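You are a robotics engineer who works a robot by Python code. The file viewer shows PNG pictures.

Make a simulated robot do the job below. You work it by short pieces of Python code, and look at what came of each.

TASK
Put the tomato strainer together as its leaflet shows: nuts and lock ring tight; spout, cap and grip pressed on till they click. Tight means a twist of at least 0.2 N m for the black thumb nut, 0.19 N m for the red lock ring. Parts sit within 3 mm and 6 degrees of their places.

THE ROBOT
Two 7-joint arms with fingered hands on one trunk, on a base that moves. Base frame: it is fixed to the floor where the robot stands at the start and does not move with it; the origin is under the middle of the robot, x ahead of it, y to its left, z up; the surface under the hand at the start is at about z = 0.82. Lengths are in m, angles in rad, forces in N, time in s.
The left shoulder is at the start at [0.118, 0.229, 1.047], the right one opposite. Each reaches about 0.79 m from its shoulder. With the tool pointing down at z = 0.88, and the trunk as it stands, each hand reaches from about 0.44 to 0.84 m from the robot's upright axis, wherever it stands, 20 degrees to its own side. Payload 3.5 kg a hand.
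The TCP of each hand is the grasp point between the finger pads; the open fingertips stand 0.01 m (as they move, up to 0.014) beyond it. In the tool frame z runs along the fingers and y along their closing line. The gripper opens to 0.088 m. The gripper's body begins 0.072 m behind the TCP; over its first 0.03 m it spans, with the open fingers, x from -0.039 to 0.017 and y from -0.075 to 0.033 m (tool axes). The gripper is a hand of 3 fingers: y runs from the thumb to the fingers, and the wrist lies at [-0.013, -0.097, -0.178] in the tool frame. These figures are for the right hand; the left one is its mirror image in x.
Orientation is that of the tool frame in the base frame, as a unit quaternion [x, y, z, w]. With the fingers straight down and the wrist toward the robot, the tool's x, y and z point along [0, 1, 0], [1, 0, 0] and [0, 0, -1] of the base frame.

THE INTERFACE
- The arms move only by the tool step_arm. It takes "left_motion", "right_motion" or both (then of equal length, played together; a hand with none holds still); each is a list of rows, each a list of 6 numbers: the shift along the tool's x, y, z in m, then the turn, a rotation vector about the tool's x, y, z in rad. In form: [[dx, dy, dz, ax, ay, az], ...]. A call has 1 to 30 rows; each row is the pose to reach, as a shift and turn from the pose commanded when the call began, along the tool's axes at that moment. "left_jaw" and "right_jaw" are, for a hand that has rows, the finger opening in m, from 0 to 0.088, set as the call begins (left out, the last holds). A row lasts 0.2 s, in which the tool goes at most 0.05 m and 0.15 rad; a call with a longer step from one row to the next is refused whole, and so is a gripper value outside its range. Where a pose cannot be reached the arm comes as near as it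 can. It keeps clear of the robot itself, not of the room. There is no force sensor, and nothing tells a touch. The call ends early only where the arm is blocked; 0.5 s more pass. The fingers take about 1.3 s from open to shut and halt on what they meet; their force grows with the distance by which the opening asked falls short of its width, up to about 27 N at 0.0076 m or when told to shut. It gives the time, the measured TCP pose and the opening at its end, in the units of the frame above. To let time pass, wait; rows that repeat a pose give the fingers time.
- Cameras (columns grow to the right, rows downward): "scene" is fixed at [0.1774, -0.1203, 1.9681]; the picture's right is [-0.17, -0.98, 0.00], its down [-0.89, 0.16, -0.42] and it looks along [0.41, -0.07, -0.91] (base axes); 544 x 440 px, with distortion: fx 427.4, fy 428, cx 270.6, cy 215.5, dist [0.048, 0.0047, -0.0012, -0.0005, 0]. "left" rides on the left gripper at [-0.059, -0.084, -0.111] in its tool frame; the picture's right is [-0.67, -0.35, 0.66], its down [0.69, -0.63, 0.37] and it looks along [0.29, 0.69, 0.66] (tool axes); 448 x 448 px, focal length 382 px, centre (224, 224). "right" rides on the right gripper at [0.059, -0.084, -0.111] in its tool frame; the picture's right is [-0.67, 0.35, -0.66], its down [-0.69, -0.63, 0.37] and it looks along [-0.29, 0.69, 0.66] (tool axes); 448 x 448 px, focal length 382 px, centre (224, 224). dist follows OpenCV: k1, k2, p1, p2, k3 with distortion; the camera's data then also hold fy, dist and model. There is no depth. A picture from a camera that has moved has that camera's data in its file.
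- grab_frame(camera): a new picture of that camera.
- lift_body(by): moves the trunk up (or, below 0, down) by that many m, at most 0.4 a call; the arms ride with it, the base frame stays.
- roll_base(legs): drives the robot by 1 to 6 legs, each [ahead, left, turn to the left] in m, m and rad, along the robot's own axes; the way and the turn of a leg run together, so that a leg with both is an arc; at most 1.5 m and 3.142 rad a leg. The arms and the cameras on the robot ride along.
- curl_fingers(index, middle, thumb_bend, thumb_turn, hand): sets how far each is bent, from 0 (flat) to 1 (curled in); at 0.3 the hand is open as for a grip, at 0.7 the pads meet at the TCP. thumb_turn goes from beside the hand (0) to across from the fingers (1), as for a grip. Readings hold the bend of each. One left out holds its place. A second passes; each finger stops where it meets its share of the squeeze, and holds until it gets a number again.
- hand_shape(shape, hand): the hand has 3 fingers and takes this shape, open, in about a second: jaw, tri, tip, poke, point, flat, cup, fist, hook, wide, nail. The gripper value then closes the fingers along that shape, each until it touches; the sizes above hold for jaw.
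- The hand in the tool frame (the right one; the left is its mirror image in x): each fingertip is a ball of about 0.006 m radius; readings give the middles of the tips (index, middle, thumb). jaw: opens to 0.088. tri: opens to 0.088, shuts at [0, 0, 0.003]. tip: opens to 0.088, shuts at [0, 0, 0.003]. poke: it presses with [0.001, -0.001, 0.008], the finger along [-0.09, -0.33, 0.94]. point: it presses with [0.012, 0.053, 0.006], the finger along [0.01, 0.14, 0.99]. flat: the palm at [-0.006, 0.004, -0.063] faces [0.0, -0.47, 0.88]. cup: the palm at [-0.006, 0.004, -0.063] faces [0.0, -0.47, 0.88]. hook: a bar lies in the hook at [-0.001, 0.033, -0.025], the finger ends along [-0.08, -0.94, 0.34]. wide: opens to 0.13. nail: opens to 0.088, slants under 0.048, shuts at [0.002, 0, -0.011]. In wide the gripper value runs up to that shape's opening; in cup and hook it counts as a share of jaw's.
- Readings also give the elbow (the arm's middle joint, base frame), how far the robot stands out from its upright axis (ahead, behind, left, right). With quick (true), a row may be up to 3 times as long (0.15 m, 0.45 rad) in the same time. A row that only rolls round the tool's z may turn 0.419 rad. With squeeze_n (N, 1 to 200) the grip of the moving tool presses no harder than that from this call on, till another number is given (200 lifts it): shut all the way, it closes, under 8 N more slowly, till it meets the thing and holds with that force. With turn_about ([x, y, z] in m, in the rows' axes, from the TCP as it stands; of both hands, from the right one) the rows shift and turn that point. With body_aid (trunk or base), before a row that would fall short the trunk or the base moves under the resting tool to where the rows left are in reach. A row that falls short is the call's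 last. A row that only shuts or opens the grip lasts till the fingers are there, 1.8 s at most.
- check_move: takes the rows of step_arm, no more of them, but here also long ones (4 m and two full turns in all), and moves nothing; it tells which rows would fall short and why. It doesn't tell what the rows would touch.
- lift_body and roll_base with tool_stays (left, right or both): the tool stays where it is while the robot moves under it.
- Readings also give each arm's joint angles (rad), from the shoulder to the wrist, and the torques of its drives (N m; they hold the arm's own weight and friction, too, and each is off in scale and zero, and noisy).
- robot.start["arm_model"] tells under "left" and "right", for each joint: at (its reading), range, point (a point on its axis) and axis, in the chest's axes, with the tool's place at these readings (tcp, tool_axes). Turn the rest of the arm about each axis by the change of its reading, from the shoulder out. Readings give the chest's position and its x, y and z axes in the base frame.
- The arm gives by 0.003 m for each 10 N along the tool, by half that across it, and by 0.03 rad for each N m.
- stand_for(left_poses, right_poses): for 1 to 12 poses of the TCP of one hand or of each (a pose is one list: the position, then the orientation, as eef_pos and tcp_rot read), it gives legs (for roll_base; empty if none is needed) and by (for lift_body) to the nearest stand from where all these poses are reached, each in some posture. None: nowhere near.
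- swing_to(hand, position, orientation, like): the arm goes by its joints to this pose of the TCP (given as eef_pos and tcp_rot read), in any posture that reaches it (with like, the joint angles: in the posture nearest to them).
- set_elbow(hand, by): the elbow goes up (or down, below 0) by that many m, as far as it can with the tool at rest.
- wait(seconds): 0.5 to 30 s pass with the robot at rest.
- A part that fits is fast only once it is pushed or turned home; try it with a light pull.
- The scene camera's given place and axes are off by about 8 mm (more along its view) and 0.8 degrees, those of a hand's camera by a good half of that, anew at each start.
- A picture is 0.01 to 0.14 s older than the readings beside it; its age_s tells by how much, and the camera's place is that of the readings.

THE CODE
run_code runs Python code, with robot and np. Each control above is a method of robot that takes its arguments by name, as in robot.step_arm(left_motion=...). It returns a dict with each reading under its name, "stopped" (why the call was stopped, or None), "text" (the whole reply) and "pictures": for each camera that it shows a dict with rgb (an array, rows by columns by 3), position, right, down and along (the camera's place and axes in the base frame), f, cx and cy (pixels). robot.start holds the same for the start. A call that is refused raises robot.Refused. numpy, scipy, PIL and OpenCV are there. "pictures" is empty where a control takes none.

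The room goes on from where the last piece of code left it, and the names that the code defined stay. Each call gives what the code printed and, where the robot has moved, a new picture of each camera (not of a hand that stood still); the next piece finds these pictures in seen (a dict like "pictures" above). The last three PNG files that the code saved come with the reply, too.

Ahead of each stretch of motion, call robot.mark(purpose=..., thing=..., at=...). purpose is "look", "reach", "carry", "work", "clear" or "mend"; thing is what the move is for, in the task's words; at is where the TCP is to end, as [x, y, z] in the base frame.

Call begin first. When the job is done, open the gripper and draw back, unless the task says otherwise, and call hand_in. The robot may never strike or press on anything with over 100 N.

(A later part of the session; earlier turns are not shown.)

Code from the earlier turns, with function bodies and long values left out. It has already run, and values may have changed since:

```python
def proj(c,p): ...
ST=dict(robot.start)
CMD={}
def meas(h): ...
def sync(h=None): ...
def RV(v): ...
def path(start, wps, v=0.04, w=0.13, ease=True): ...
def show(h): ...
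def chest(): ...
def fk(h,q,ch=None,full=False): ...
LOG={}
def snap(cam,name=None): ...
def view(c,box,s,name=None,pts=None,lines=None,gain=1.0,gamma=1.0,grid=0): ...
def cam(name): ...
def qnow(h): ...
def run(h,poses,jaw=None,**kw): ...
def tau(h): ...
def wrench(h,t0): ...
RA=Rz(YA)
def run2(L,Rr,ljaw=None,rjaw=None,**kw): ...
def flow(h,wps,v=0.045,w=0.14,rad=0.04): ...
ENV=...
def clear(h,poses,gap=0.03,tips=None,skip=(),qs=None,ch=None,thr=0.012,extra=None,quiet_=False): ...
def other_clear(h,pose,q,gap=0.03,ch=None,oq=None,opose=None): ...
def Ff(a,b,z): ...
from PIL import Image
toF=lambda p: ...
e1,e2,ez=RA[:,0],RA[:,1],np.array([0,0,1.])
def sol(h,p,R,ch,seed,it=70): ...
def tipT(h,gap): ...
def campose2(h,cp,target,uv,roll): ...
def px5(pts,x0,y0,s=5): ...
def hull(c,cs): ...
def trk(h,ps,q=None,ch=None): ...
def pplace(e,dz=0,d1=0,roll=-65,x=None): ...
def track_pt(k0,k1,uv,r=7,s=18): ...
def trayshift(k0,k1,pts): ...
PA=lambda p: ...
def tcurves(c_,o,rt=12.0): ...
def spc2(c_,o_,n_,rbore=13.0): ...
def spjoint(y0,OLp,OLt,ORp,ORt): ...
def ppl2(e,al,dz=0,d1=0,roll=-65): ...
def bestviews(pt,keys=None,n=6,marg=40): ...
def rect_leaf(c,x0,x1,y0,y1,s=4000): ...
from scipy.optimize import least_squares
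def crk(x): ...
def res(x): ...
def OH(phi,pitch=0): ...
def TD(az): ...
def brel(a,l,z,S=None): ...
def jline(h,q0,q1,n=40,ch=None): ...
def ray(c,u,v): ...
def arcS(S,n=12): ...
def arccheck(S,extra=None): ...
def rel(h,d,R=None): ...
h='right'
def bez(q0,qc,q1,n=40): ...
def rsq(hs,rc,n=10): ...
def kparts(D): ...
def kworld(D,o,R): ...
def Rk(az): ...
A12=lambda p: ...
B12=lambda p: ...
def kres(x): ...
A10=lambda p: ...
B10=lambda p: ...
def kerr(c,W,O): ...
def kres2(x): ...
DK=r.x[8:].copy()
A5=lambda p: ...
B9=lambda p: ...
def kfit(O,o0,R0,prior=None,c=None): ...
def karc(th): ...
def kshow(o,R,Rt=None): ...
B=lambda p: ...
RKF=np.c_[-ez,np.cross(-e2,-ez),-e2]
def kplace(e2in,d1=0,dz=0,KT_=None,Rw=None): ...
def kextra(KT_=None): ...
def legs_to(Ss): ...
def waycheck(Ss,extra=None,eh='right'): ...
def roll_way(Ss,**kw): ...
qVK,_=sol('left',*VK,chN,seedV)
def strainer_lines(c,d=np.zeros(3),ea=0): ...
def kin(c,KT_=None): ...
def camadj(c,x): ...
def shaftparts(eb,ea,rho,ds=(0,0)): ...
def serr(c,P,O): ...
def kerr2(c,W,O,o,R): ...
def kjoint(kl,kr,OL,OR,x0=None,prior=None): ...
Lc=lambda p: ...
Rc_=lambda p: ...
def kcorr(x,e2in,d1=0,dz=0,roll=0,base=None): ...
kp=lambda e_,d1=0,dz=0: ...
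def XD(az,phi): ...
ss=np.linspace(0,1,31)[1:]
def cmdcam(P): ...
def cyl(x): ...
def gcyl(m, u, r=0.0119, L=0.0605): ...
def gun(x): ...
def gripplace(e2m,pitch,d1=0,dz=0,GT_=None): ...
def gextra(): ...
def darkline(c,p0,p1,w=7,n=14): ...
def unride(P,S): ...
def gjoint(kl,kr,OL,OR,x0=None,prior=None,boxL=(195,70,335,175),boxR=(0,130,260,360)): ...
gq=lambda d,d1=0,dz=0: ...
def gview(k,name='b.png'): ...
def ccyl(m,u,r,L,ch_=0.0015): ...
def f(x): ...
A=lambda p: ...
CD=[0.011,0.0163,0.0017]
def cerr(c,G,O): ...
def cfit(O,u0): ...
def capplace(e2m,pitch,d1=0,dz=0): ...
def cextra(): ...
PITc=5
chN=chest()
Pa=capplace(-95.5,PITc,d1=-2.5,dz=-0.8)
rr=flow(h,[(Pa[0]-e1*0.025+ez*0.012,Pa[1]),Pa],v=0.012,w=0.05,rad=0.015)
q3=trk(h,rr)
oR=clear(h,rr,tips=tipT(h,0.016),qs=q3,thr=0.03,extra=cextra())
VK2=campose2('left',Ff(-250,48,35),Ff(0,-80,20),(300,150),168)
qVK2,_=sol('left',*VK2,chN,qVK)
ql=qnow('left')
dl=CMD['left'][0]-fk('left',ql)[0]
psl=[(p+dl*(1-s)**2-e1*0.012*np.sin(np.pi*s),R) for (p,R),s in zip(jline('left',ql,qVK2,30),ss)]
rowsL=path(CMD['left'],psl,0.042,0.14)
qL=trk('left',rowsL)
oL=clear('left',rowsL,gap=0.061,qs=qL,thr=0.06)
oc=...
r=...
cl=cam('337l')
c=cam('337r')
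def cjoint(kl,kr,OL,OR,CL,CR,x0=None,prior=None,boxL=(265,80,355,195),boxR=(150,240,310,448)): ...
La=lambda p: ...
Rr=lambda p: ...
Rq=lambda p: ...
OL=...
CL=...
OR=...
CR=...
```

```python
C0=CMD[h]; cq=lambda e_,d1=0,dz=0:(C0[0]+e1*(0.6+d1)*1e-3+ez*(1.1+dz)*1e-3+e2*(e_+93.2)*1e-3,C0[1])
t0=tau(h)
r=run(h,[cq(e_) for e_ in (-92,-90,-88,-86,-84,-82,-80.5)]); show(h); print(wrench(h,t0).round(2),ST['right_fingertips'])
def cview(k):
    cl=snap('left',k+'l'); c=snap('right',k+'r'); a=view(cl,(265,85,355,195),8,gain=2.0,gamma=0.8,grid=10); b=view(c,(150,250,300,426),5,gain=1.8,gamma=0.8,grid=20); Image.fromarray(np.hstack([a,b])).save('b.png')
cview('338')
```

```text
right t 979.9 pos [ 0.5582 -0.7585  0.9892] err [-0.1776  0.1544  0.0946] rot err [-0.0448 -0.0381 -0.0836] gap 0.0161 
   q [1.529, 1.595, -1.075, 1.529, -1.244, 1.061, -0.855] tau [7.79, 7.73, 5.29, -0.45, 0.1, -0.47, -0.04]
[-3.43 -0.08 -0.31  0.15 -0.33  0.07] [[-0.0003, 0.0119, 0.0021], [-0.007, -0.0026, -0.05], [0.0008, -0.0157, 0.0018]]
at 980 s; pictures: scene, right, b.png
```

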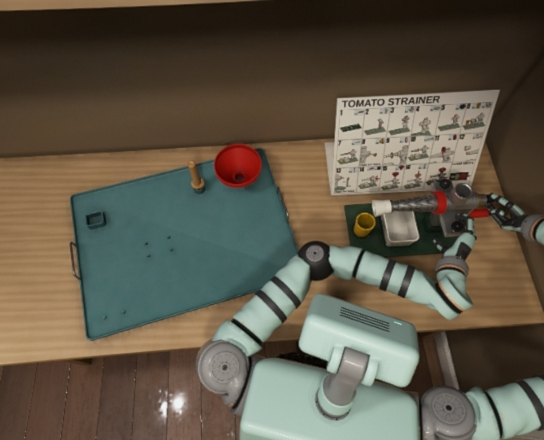

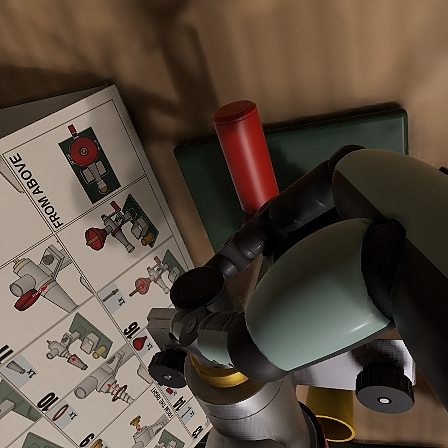

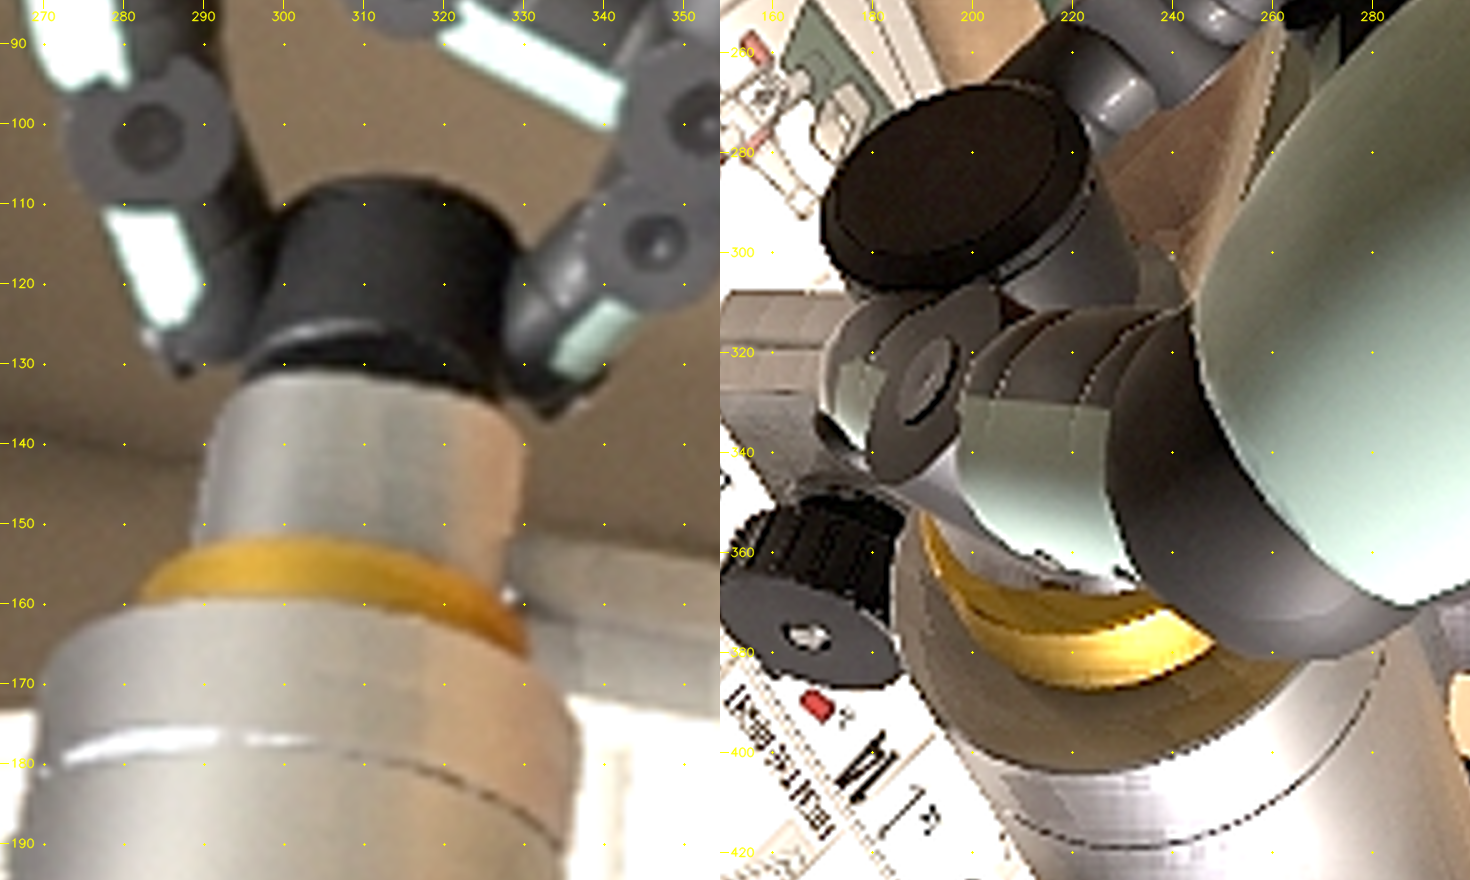

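```python
robot.mark(purpose='work',thing='cap',at=cq(-70)[0].tolist())
t1=tau(h)
r=run(h,[cq(-79),cq(-77.5),cq(-76,dz=0.3),cq(-74.5,dz=0.7),cq(-73,dz=1.1)],0.0,squeeze_n=19); w=wrench(h,t1); print(((meas(h)[0]-CMD[h][0])@RA*1e3).round(1),w.round(2),ST['right_fingertips'],ST['right_joint torques']); cview('339')
```

```text
[-0.6 -1.6 -2.4] [-0.01 -1.81 -0.28 -0.03 -0.02 -0.06] [[0.0016, 0.012, 0.0031], [-0.007, -0.0026, -0.05], [0.0008, -0.0157, 0.0018]] [8.51, 6.97, 5.38, 0.35, 0.39, -0.3, -0.11]
at 981 s; pictures: scene, right, b.png
```

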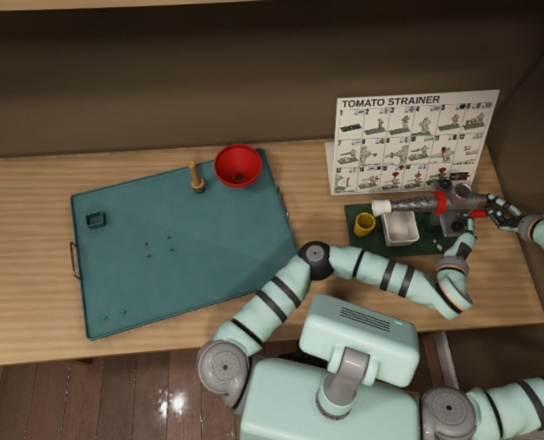

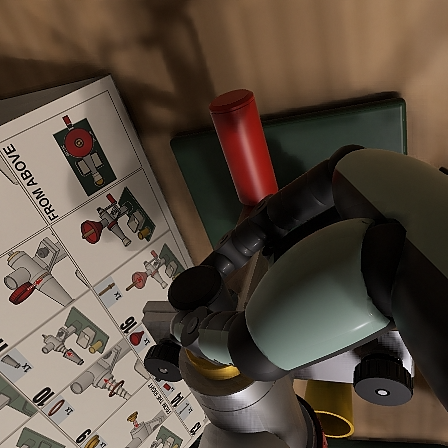

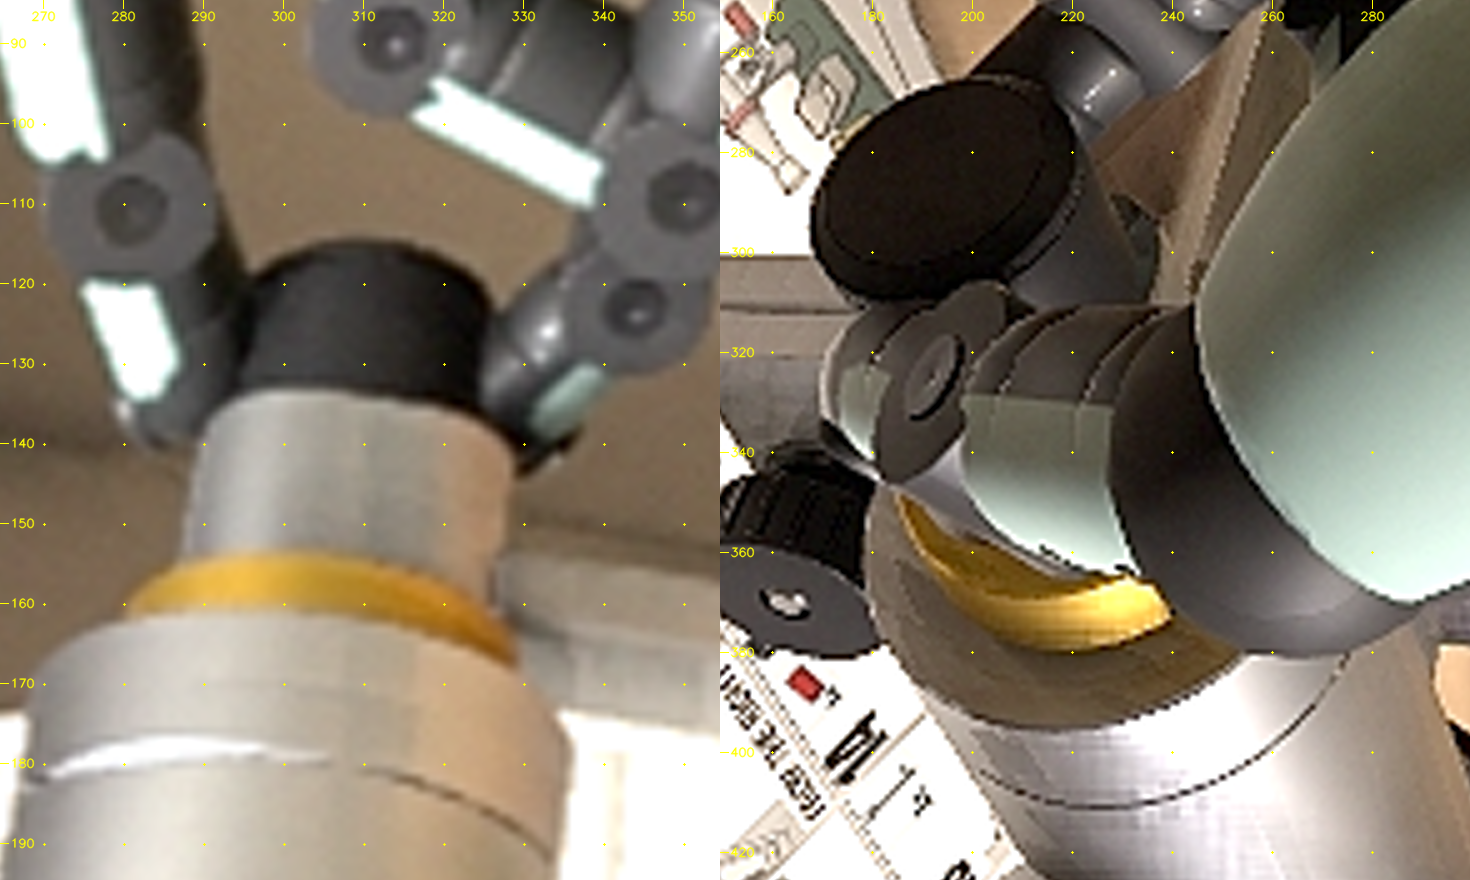

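```python
ecur=-73; dzc=1.1
for i in range(4):
    ecur+=2.0; dzc+=0.4
    r=run(h,[cq(ecur,dz=dzc)]); w=wrench(h,t1); print(ecur,((meas(h)[0]-CMD[h][0])@RA*1e3).round(1),w.round(2),ST['right_fingertips'],ST['right_joint torques']); snap('left','340l%d'%i)
    if -(w[:3]@e2)>8.5 or r['stopped']: break
cview('340')
Image.fromarray(np.hstack([view(cam(k),(280,100,340,170),7,gain=2.0,gamma=0.8,grid=10) for k in ['339l']+['340l%d'%j for j in range(i+1)]][:4])).save('a.png')
```

```text
-71.0 [ 1.7 -2.  -1.8] [-1.06 -2.43  0.22 -0.01 -0.08 -0.  ] [[0.0016, 0.012, 0.0031], [-0.007, -0.0026, -0.05], [0.0013, -0.0132, 0.002]] [8.45, 6.39, 5.2, 0.6, 0.41, -0.27, -0.08]
-69.0 [ 0.4 -3.4 -1.1] [-1.54 -2.31  0.35 -0.28 -0.06 -0.4 ] [[0.0016, 0.012, 0.0031], [-0.007, -0.0026, -0.05], [0.0013, -0.0132, 0.002]] [8.05, 5.64, 5.43, 0.75, 0.7, -0.12, -0.16]
-67.0 [ 1.1 -3.3 -1. ] [-3.05 -4.83  0.64 -0.41 -0.05 -0.64] [[0.0016, 0.012, 0.0031], [-0.007, -0.0026, -0.05], [0.0027, -0.0135, 0.0015]] [8.37, 3.8, 5.68, 1.95, 1.16, 0.05, -0.3]
-65.0 [ 0.7 -4.4 -2. ] [-4.26 -5.89 -0.09 -0.47 -0.29 -0.79] [[0.0016, 0.012, 0.0031], [-0.007, -0.0026, -0.05], [0.0027, -0.0135, 0.0015]] [9.0, 2.85, 5.97, 2.4, 1.4, 0.19, -0.33]
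at 983 s; pictures: scene, right, b.png, a.png
```

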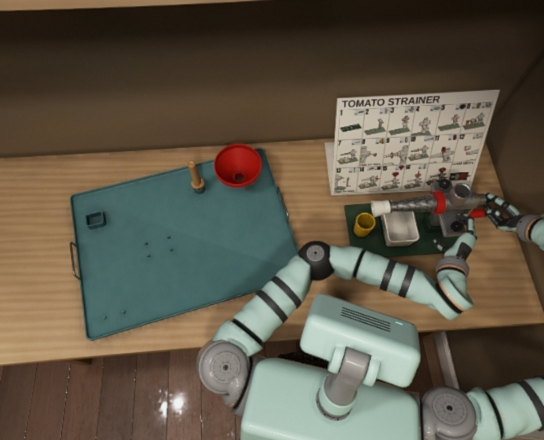

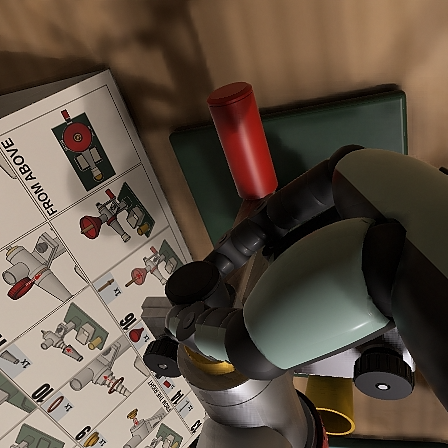

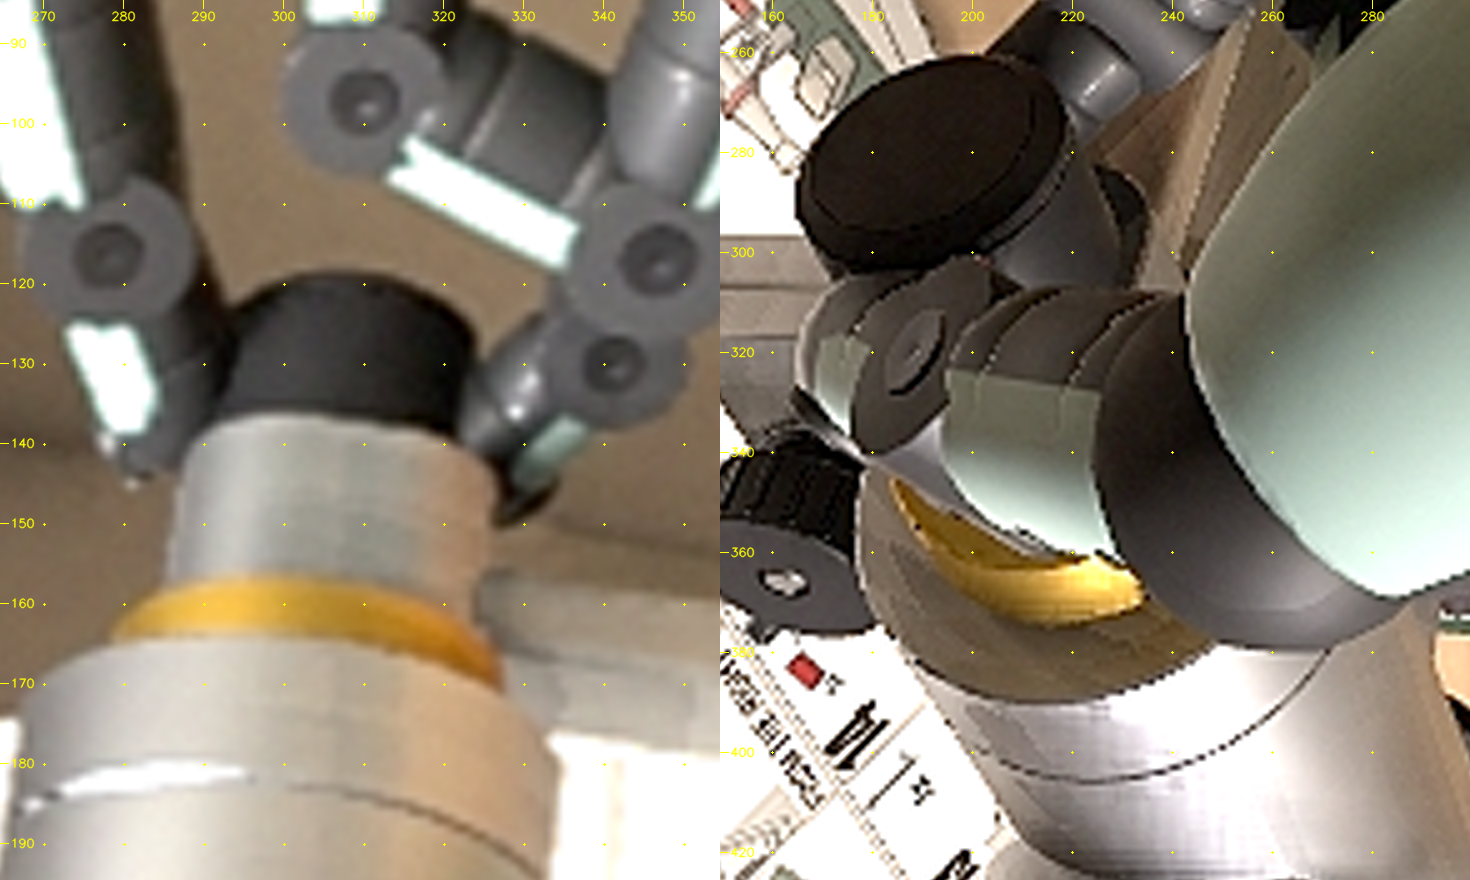

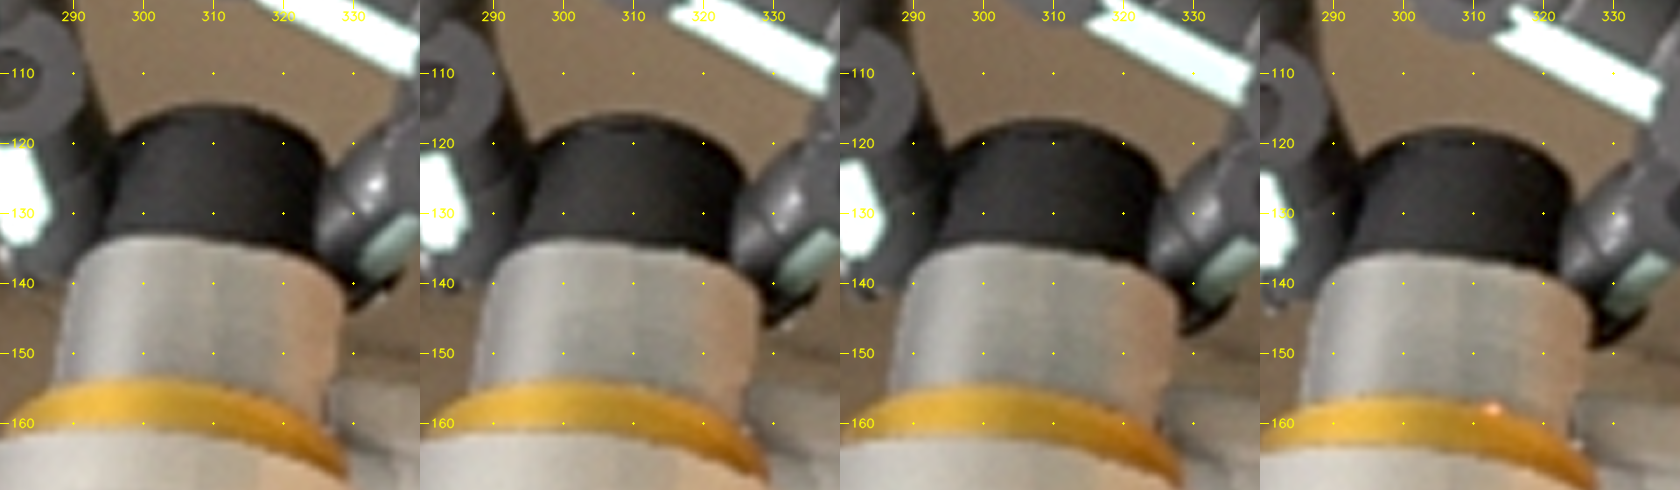

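```python
rows=[cq(-69,dz=1.9),cq(-73,dz=1.1),cq(-76.5,dz=0.3),cq(-79.5),cq(-82),cq(-84,dz=-0.4)]
r=run(h,rows); w=wrench(h,t1); print(((meas(h)[0]-CMD[h][0])@RA*1e3).round(1),w.round(2),ST['right_fingertips'],ST['right_joint torques']); cview('341')
```

```text
[ 0.8 -0.8 -1.2] [-0.5   1.03  0.21 -0.21 -0.15 -0.36] [[0.0016, 0.012, 0.0031], [-0.007, -0.0026, -0.05], [0.0024, -0.0142, 0.0019]] [7.4, 7.34, 5.16, -0.7, 0.19, -0.28, -0.06]
at 985 s; pictures: scene, right, b.png
```

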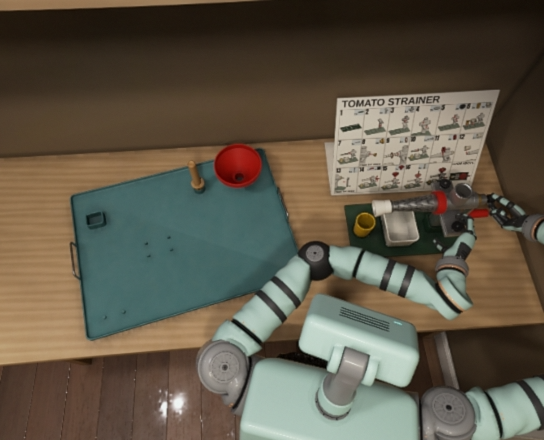

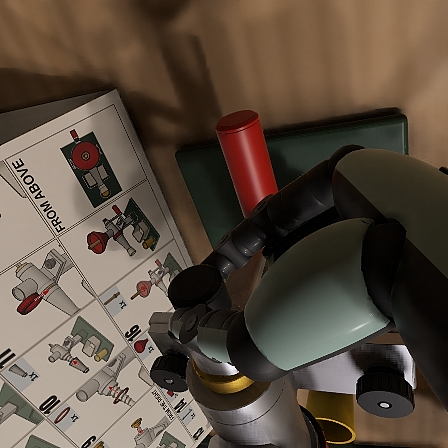

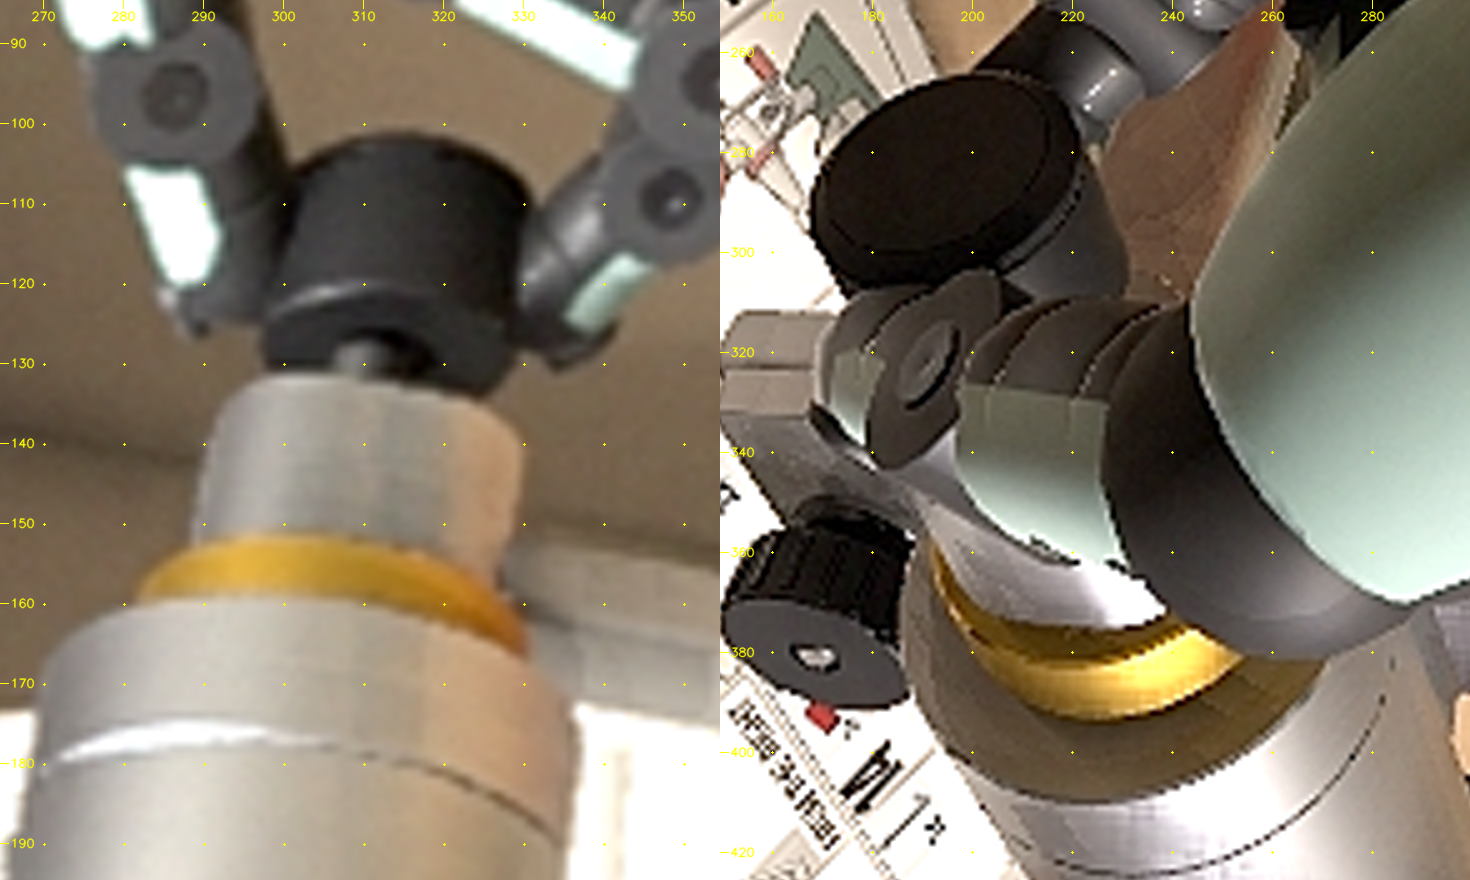

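```python
robot.mark(purpose='mend',thing='cap',at=cq(-93)[0].tolist())
r=run(h,[cq(-87),cq(-90),cq(-92.5)]); show(h); cl=snap('left','342l'); c=snap('right','342r')
Image.fromarray(np.hstack([view(cam(k),(275,80,345,170),11,gain=2.2,gamma=0.8,grid=10) for k in ('337l','342l')])).save('a.png')
view(c,(150,235,300,448),6,'b.png',gain=1.9,gamma=0.75,grid=20)
```

```text
right t 985.5 pos [ 0.5571 -0.7707  0.9874] err [ 0.0288 -0.1169 -1.7054] rot err [ 0.0468  0.0953 -0.0879] gap 0.0151 
   q [1.517, 1.588, -1.065, 1.484, -1.234, 1.089, -0.904] tau [7.59, 8.5, 5.08, -0.02, 0.13, -0.39, 0.05]
at 986 s; pictures: scene, right, a.png, b.png
```

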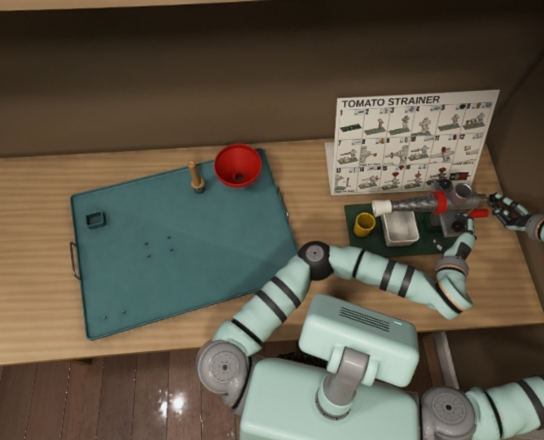

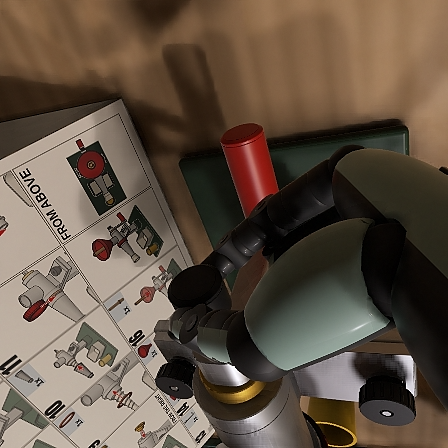

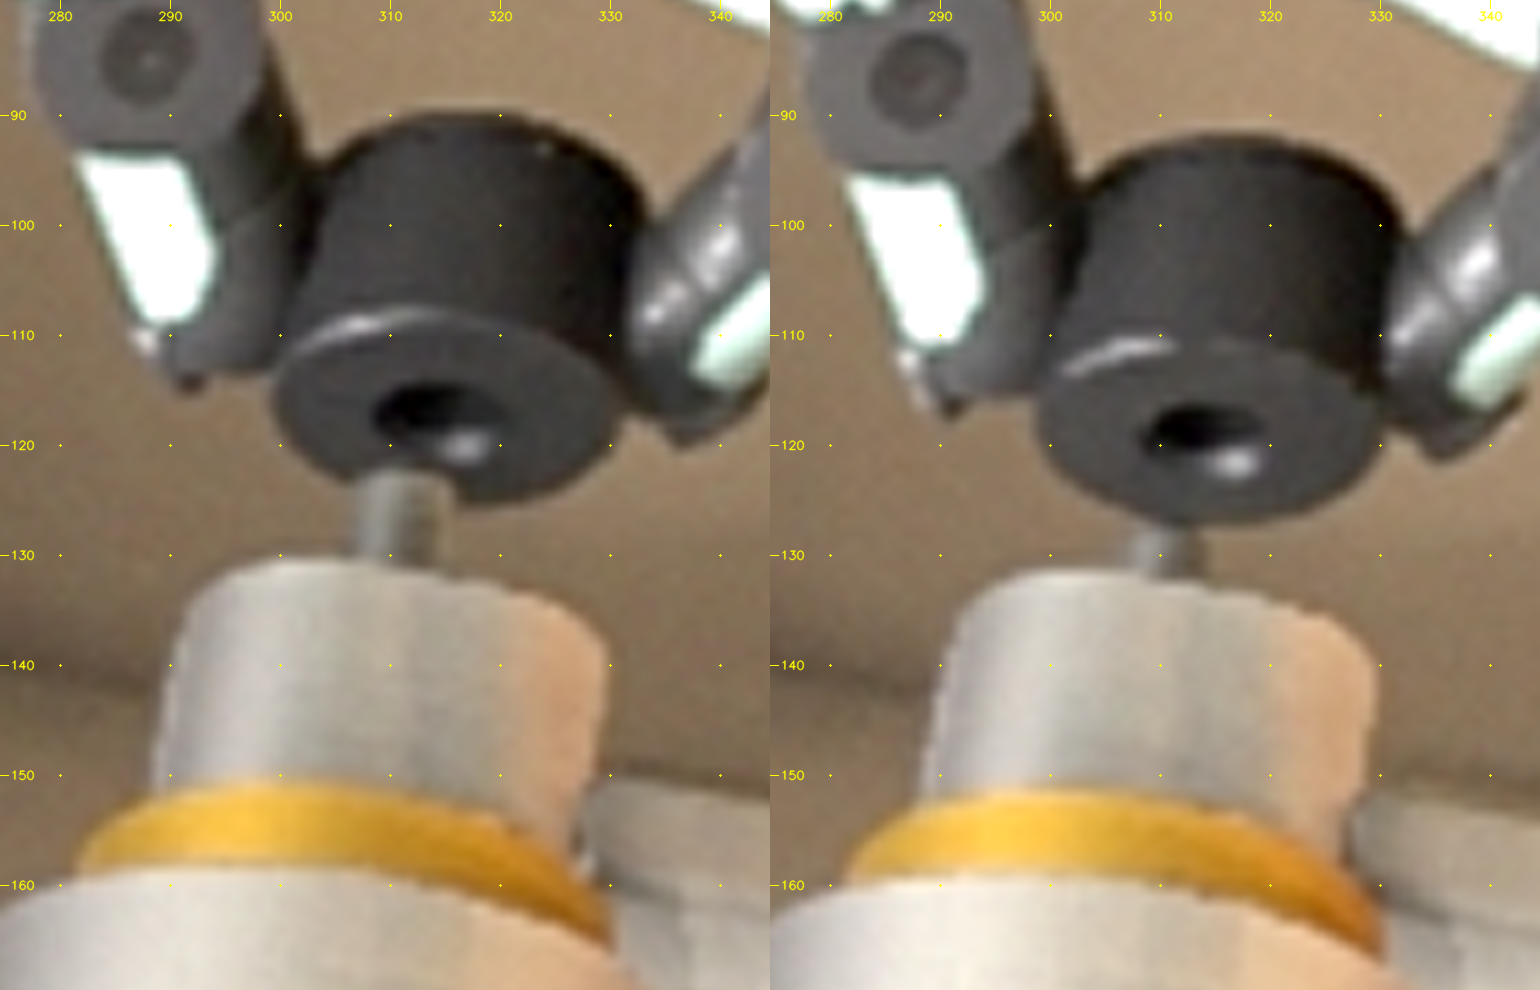

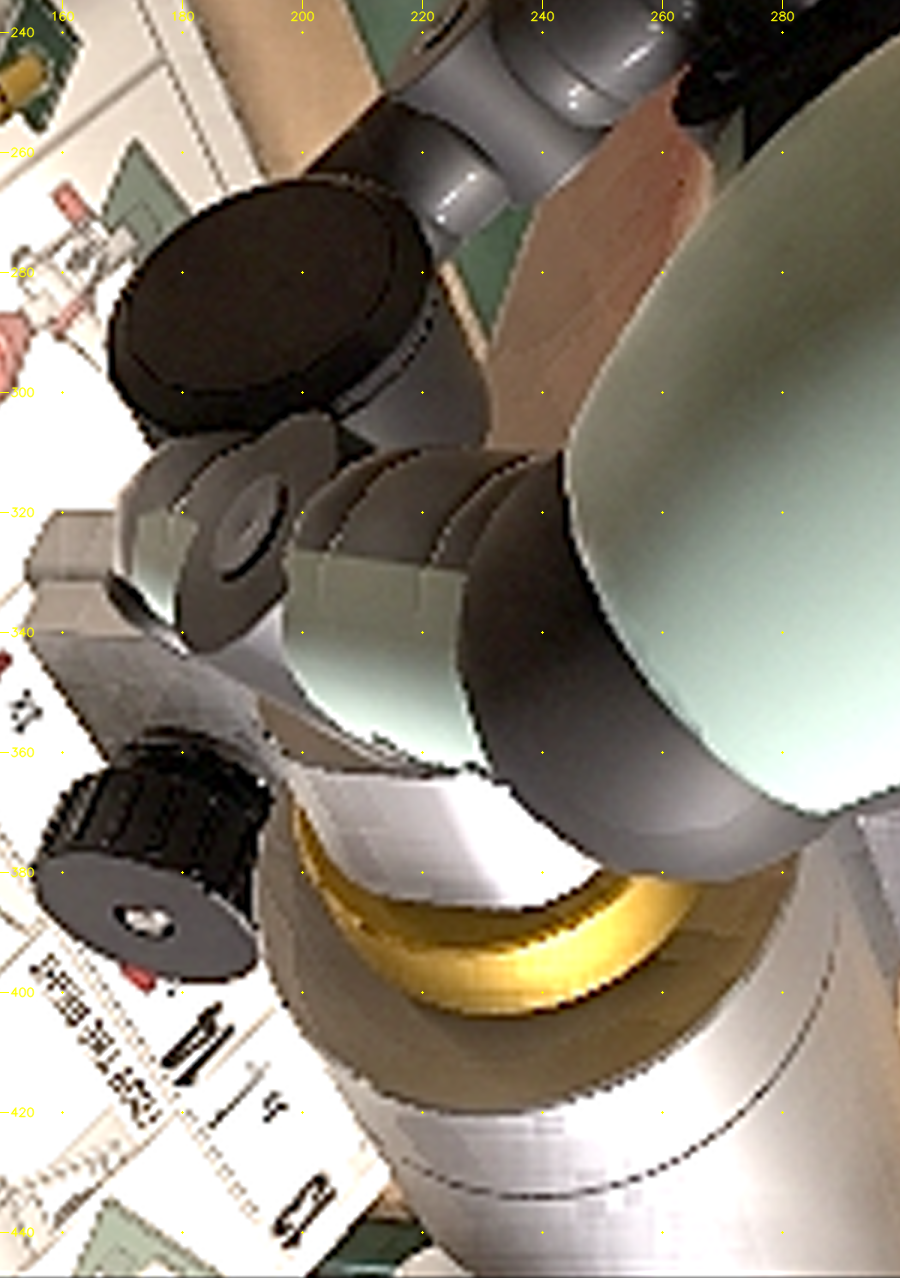

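```python
import inspect
names=[n for n,v in globals().items() if callable(v) and not n.startswith('_') and getattr(v,'__module__',None) in (None,'__main__','builtins') ]
out=[]
for n in names:
    try: out.append(n+str(inspect.signature(globals()[n])))
    except Exception as e: pass
print('; '.join(out))
print(list(ENV.keys()) if hasattr(ENV,'keys') else ENV)
for h in ('left','right'):
    p,R=meas(h)
    print(h,np.round(toF(p),1),np.round(qnow(h),2))
```

```text
,  -97.8,  -97.7,  -97.6,  -97.5,  -97.4,  -97.3,  -97.2,  -97.1,  -97. ,  -96.9,  -96.8,  -96.7,  -96.6,  -96.5,  -96.4,  -96.3,
        -96.2,  -96.1,  -96. ,  -95.9,  -95.8,  -95.7,  -95.6,  -95.5,  -95.4,  -95.3,  -95.2,  -95.1,  -95. ,  -94.9,  -94.8,  -94.7,  -94.6,  -94.5,  -94.4,
        -94.3,  -94.2,  -94.1,  -94. ,  -93.9,  -93.8,  -93.7,  -93.6,  -93.5,  -93.4,  -93.3,  -93.2,  -93.1,  -93. ,  -92.9,  -92.8,  -92.7,  -92.6,  -92.5,
        -92.4,  -92.3,  -92.2,  -92.1,  -92. ,  -91.9,  -91.8,  -91.7,  -91.6,  -91.5,  -91.4,  -91.3,  -91.2,  -91.1,  -91. ,  -90.9,  -90.8,  -90.7,  -90.6,
        -90.5,  -90.4,  -90.3,  -90.2,  -90.1,  -90. ,  -89.9,  -89.8,  -89.7,  -89.6,  -89.5,  -89.4,  -89.3,  -89.2,  -89.1,  -89. ,  -88.9,  -88.8,  -88.7,
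        -88.6,  -88.5,  -88.4,  -88.3,  -88.2,  -88.1,  -88. ,  -87.9,  -87.8,  -87.7,  -87.6,  -87.5,  -87.4,  -87.3,  -87.2,  -87.1,  -87. ,  -86.9,  -86.8,
        -86.7,  -86.6,  -86.5,  -86.4,  -86.3,  -86.2,  -86.1,  -86. ,  -85.9,  -85.8,  -85.7,  -85.6,  -85.5,  -85.4,  -85.3,  -85.2,  -85.1,  -85. ,  -84.9,
        -84.8,  -84.7,  -84.6,  -84.5,  -84.4,  -84.3,  -84.2,  -84.1,  -84. ,  -83.9,  -83.8,  -83.7,  -83.6,  -83.5,  -83.4,  -83.3,  -83.2,  -83.1,  -83. ,
        -82.9,  -82.8,  -82.7,  -82.6,  -82.5,  -82.4,  -82.3,  -82.2,  -82.1,  -82. ,  -81.9,  -81.8,  -81.7,  -81.6,  -81.5,  -81.4,  -81.3,  -81.2,  -81.1,
        -81. ,  -80.9,  -80.8,  -80.7,  -80.6,  -80.5,  -80.4,  -80.3,  -80.2,  -80.1,  -80. ,  -79.9,  -79.8,  -79.7,  -79.6,  -79.5,  -79.4,  -79.3,  -79.2,
        -79.1,  -79. ,  -78.9,  -78.8,  -78.7,  -78.6,  -78.5,  -78.4,  -78.3,  -78.2,  -78.1,  -78. ,  -77.9,  -77.8,  -77.7,  -77.6,  -77.5,  -77.4,  -77.3,
        -77.2,  -77.1,  -77. ,  -76.9,  -76.8,  -76.7,  -76.6,  -76.5,  -76.4,  -76.3,  -76.2,  -76.1,  -76. ,  -75.9,  -75.8,  -75.7,  -75.6,  -75.5,  -75.4,
        -75.3,  -75.2,  -75.1,  -75. ,  -74.9,  -74.8,  -74.7,  -74.6,  -74.5,  -74.4,  -74.3,  -74.2,  -74.1,  -74. ,  -73.9,  -73.8,  -73.7,  -73.6,  -73.5,
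        -73.4,  -73.3,  -73.2,  -73.1,  -73. ,  -72.9,  -72.8,  -72.7,  -72.6,  -72.5,  -72.4,  -72.3,  -72.2,  -72.1,  -72. ,  -71.9,  -71.8,  -71.7,  -71.6,
        -71.5,  -71.4,  -71.3,  -71.2,  -71.1,  -71. ,  -70.9,  -70.8,  -70.7,  -70.6,  -70.5,  -70.4,  -70.3,  -70.2,  -70.1,  -70. ,  -69.9,  -69.8,  -69.7,
        -69.6,  -69.5,  -69.4,  -69.3,  -69.2,  -69.1,  -69. ,  -68.9,  -68.8,  -68.7,  -68.6,  -68.5,  -68.4,  -68.3,  -68.2,  -68.1,  -68. ,  -67.9,  -67.8,
        -67.7,  -67.6,  -67.5,  -67.4,  -67.3,  -67.2,  -67.1,  -67. ,  -66.9,  -66.8,  -66.7,  -66.6,  -66.5,  -66.4,  -66.3,  -66.2,  -66.1,  -66. ,  -65.9,
        -65.8,  -65.7,  -65.6,  -65.5,  -65.4,  -65.3,  -65.2,  -65.1,  -65. ,  -64.9,  -64.8,  -64.7,  -64.6,  -64.5,  -64.4,  -64.3,  -64.2,  -64.1,  -64. ,
        -63.9,  -63.8,  -63.7,  -63.6,  -63.5,  -63.4,  -63.3,  -63.2,  -63.1,  -63. ,  -62.9,  -62.8,  -62.7,  -62.6,  -62.5,  -62.4,  -62.3,  -62.2,  -62.1,
        -62. ,  -61.9,  -61.8,  -61.7,  -61.6,  -61.5,  -61.4,  -61.3,  -61.2,  -61.1,  -61. ,  -60.9,  -60.8,  -60.7,  -60.6,  -60.5,  -60.4,  -60.3,  -60.2,
        -60.1,  -60. ,  -59.9,  -59.8,  -59.7,  -59.6,  -59.5,  -59.4,  -59.3,  -59.2,  -59.1,  -59. ,  -58.9,  -58.8,  -58.7,  -58.6,  -58.5,  -58.4,  -58.3,
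        -58.2,  -58.1,  -58. ,  -57.9,  -57.8,  -57.7,  -57.6,  -57.5,  -57.4,  -57.3,  -57.2,  -57.1,  -57. ,  -56.9,  -56.8,  -56.7,  -56.6,  -56.5,  -56.4,
        -56.3,  -56.2,  -56.1,  -56. ,  -55.9,  -55.8,  -55.7,  -55.6,  -55.5,  -55.4,  -55.3,  -55.2,  -55.1,  -55. ,  -54.9,  -54.8,  -54.7,  -54.6,  -54.5,
        -54.4,  -54.3,  -54.2,  -54.1,  -54. ,  -53.9,  -53.8,  -53.7,  -53.6,  -53.5,  -53.4,  -53.3,  -53.2,  -53.1,  -53. ,  -52.9,  -52.8,  -52.7,  -52.6,
        -52.5,  -52.4,  -52.3,  -52.2,  -52.1,  -52. ,  -51.9,  -51.8,  -51.7,  -51.6,  -51.5,  -51.4,  -51.3,  -51.2,  -51.1,  -51. ,  -50.9,  -50.8,  -50.7,
        -50.6,  -50.5,  -50.4,  -50.3,  -50.2,  -50.1,  -50. ,  -49.9,  -49.8,  -49.7,  -49.6,  -49.5,  -49.4,  -49.3,  -49.2,  -49.1,  -49. ,  -48.9,  -48.8,
        -48.7,  -48.6,  -48.5,  -48.4,  -48.3,  -48.2,  -48.1,  -48. ,  -47.9,  -47.8,  -47.7,  -47.6,  -47.5,  -47.4,  -47.3,  -47.2,  -47.1,  -47. ,  -46.9,
        -46.8,  -46.7,  -46.6,  -46.5,  -46.4,  -46.3,  -46.2,  -46.1,  -46. ,  -45.9,  -45.8,  -45.7,  -45.6,  -45.5,  -45.4,  -45.3,  -45.2,  -45.1,  -45. ,
        -44.9,  -44.8,  -44.7,  -44.6,  -44.5,  -44.4,  -44.3,  -44.2,  -44.1,  -44. ,  -43.9,  -43.8,  -43.7,  -43.6,  -43.5,  -43.4,  -43.3,  -43.2,  -43.1,
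        -43. ,  -42.9,  -42.8,  -42.7,  -42.6,  -42.5,  -42.4,  -42.3,  -42.2,  -42.1,  -42. ,  -41.9,  -41.8,  -41.7,  -41.6,  -41.5,  -41.4,  -41.3,  -41.2,
        -41.1,  -41. ,  -40.9,  -40.8,  -40.7,  -40.6,  -40.5,  -40.4,  -40.3,  -40.2,  -40.1,  -40. ,  -39.9,  -39.8,  -39.7,  -39.6,  -39.5,  -39.4,  -39.3,
        -39.2,  -39.1,  -39. ,  -38.9,  -38.8,  -38.7,  -38.6,  -38.5,  -38.4,  -38.3,  -38.2,  -38.1,  -38. ,  -37.9,  -37.8,  -37.7,  -37.6,  -37.5,  -37.4,
        -37.3,  -37.2,  -37.1,  -37. ,  -36.9,  -36.8,  -36.7,  -36.6,  -36.5,  -36.4,  -36.3,  -36.2,  -36.1,  -36. ,  -35.9,  -35.8,  -35.7,  -35.6,  -35.5,
        -35.4,  -35.3,  -35.2,  -35.1,  -35. ,  -34.9,  -34.8,  -34.7,  -34.6,  -34.5,  -34.4,  -34.3,  -34.2,  -34.1,  -34. ,  -33.9,  -33.8,  -33.7,  -33.6,
        -33.5,  -33.4,  -33.3,  -33.2,  -33.1,  -33. ,  -32.9,  -32.8,  -32.7,  -32.6,  -32.5,  -32.4,  -32.3,  -32.2,  -32.1,  -32. ,  -31.9,  -31.8,  -31.7,
        -31.6,  -31.5,  -31.4,  -31.3,  -31.2,  -31.1,  -31. ,  -30.9,  -30.8,  -30.7,  -30.6,  -30.5,  -30.4,  -30.3,  -30.2,  -30.1]), angs=(-20, -10, 0, 10, 20), off=array([0., 0., 0.])); spm(o, n=array([0., 0., 1.])); spcurves(c, o, n, P); pplace(e, dz=0, d1=0, roll=-65, x=None); track_pt(k0, k1, uv, r=7, s=18); trayshift(k0, k1, pts); TS_(p); tcurves(c_, o, rt=12.0); spc2(c_, o_, n_, rbore=13.0); spjoint(y0, OLp, OLt, ORp, ORt); ppl2(e, al, dz=0, d1=0, roll=-65); bestviews(pt, keys=None, n=6, marg=40); rect_leaf(c, x0, x1, y0, y1, s=4000); crk(x); OH(phi, pitch=0); TD(az); brel(a, l, z, S=None); jline(h, q0, q1, n=40, ch=None); arcS(S, n=12); arccheck(S, extra=None); bez(q0, qc, q1, n=40); rsq(hs, rc, n=10); kparts(D); kworld(D, o, R); A12(p); B12(p); kres(x); A10(p); B10(p); kerr(c, W, O); kres2(x); A5(p); B9(p); kfit(O, o0, R0,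 prior=None, c=None); karc(th); kshow(o, R, Rt=None); kplace(e2in, d1=0, dz=0, KT_=None, Rw=None); kextra(KT_=None); legs_to(Ss); waycheck(Ss, extra=None, eh='right'); roll_way(Ss, **kw); strainer_lines(c, d=array([0., 0., 0.]), ea=0); kin(c, KT_=None); camadj(c, x); shaftparts(eb, ea, rho, ds=(0, 0)); serr(c, P, O); kerr2(c, W, O, o, R); kjoint(kl, kr, OL, OR, x0=None, prior=None); La(p); Rc_(p); kcorr(x, e2in, d1=0, dz=0, roll=0, base=None); kp(e_, d1=0, dz=0); XD(az, phi); cmdcam(P); cyl(x); gcyl(m, u, r=0.0119, L=0.0605); gun(x); gripplace(e2m, pitch, d1=0, dz=0, GT_=None); gextra(); darkline(c, p0, p1, w=7, n=14); unride(P, S); gjoint(kl, kr, OL, OR, x0=None, prior=None, boxL=(195, 70, 335, 175), boxR=(0, 130, 260, 360)); gq(d, d1=0, dz=0); gview(k, name='b.png'); ccyl(m, u, r, L, ch_=0.0015); cerr(c, G, O); cfit(O, u0); capplace(e2m, pitch, d1=0, dz=0); cextra(); cjoint(kl, kr, OL, OR, CL, CR, x0=None, prior=None, boxL=(265, 80, 355, 195), boxR=(150, 240, 310, 448)); Rq(p); cq(e_, d1=0, dz=0); cview(k)
['table', 'tray', 'backwall', 'rightwall', 'leftcab', 'leaflet', 'rimfar', 'rimleft', 'rimright', 'rimnear', 'handleR', 'handleL', 'holder', 'pusher', 'pushcollar', 'hopper', 'hoprim', 'hopstem', 'base', 'socket', 'post', 'plate', 'barrel', 'collar', 'inlet', 'neck', 'nutN', 'nutF', 'tub', 'cup', 'auger', 'shaft', 'post00', 'post01', 'post10', 'post11', 'bush', 'screen', 'stip', 'lring', 'spout', 'shelf', 'crank', 'crankhub', 'crankpin', 'gripon']
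left [-89.1  45.3  60.2] [ 2.03 -0.02 -1.1   1.35  0.91 -2.1   1.56]
right [  -4.2 -103.3   30.4] [ 1.52  1.59 -1.06  1.48 -1.23  1.09 -0.9 ]
at 986 s; pictures: none, as the robot has not moved
```

```python
for k,e in ENV.items():
    if e[0]=='c': print(k,'cone',np.round(toF(e[1]),1),np.round(toF(e[2]),1),[round(float(x)*1e3,1) for x in e[3:]])
import os,glob
print(os.getcwd(), len(glob.glob('*.png')), [f for f in glob.glob('*.png') if not f[0].isdigit()][:80])
```

```text
pusher cone [ 173.5  674.9 -137. ] [173.5 674.9  18. ] [9.5, 9.5]
pushcollar cone [ 173.5  674.9 -137. ] [173.5 674.9 -85. ] [19.0, 19.0]
hopper cone [194.9 549.  -99. ] [194.9 549.  -45.3] [20.0, 68.7]
hoprim cone [194.9 549.  -45.3] [194.9 549.  -29.3] [68.7, 68.7]
hopstem cone [ 195.6  548.7 -137. ] [ 195.6  548.7 -107. ] [22.0, 22.0]
barrel cone [  0. -51.  33.] [-0. 61. 33.] [22.0, 21.0]
collar cone [-0.  28.6 33. ] [ 0. 40. 33.] [25.4, 25.4]
inlet cone [ 0.  0. 33.] [ 0.  0. 90.] [21.7, 21.7]
nutN cone [-62.   0.   2.] [-62.    0.   17.5] [13.5, 13.5]
nutF cone [62. -0.  2.] [62.  -0.  17.5] [13.5, 13.5]
cup cone [   0.   207.5 -127. ] [  0.  207.5 -62. ] [21.8, 26.4]
auger cone [-0.  57.5 33. ] [  0. 169.  33.] [16.5, 8.0]
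shaft cone [  0. -51.  33.] [  0. -89.  33.] [5.0, 3.0]
post00 cone [ -17.6  754.2 -137. ] [ -17.6  754.2 -107. ] [5.0, 5.0]
post01 cone [  20.1  758.9 -137. ] [  20.1  758.9 -107. ] [5.0, 5.0]
post10 cone [ -31.1  823.1 -137. ] [ -31.1  823.1 -107. ] [5.0, 5.0]
post11 cone [   6.6  827.7 -137. ] [   6.6  827.7 -107. ] [5.0, 5.0]
bush cone [  0. -51.  33.] [  0. -59.  33.] [16.0, 16.0]
screen cone [-0. 44. 33.] [ -0. 158.  33.] [23.0, 12.5]
stip cone [ -0. 155.  33.] [ -0.  171.5  33. ] [16.0, 12.0]
lring cone [ 0. 30. 33.] [ 0. 50. 33.] [30.0, 30.0]
spout cone [ -0. 160.  33.] [ -0. 198.  33.] [19.0, 22.3]
crank cone [ -0.  -63.5  25. ] [ -0.  -63.5 -70. ] [8.0, 8.0]
crankhub cone [  0. -59.  33.] [ -0. -75.  33.] [13.5, 13.5]
crankpin cone [  0. -66. -62.] [  0. -99. -62.] [4.0, 4.0]
gripon cone [ -0. -68. -62.] [  -0. -129.  -62.] [12.5, 12.5]
/workdir/runs/start0 5 ['a1.png', 'a.png', 'c.png', 's.png', 'b.png']
at 986 s; pictures: none, as the robot has not moved
```

```python
e=ENV['leaflet']; print(toF(e[1]), e[3], RA.T@e[2])
print(bestviews(e[1],n=14,marg=20))
c=snap('scene','343s')
view(c,(0,0,544,440),2,'s.png')
a=np.hstack([view(LOG['342l'],(0,0,448,448),2,gain=1.5),view(LOG['342r'],(0,0,448,448),2,gain=1.5)]); Image.fromarray(a).save('a.png')
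```

```text
[188.023   65.773   -1.5328] (0.21, 0.15, 0.003) [[-0.0224  0.4844 -0.8746]
 [-0.9997 -0.0108  0.0196]
 [ 0.      0.8748  0.4845]]
[(0.187, '59r', array([63., 24.])), (0.187, '60r', array([60., 25.])), (0.187, '61r', array([60., 25.])), (0.189, '62r', array([59., 26.])), (0.191, '58r', array([53., 39.])), (0.192, '63r', array([47., 28.])), (0.264, 'v1', array([172., 171.])), (0.282, '262l', array([90., 52.])), (0.283, '264l', array([90., 51.])), (0.284, '260l', array([94., 54.])), (0.284, '269l', array([90., 54.])), (0.284, '272l', array([90., 53.])), (0.285, '266l', array([91., 52.])), (0.285, '274l', array([90., 50.]))]
at 986 s; pictures: s.png, a.png
```

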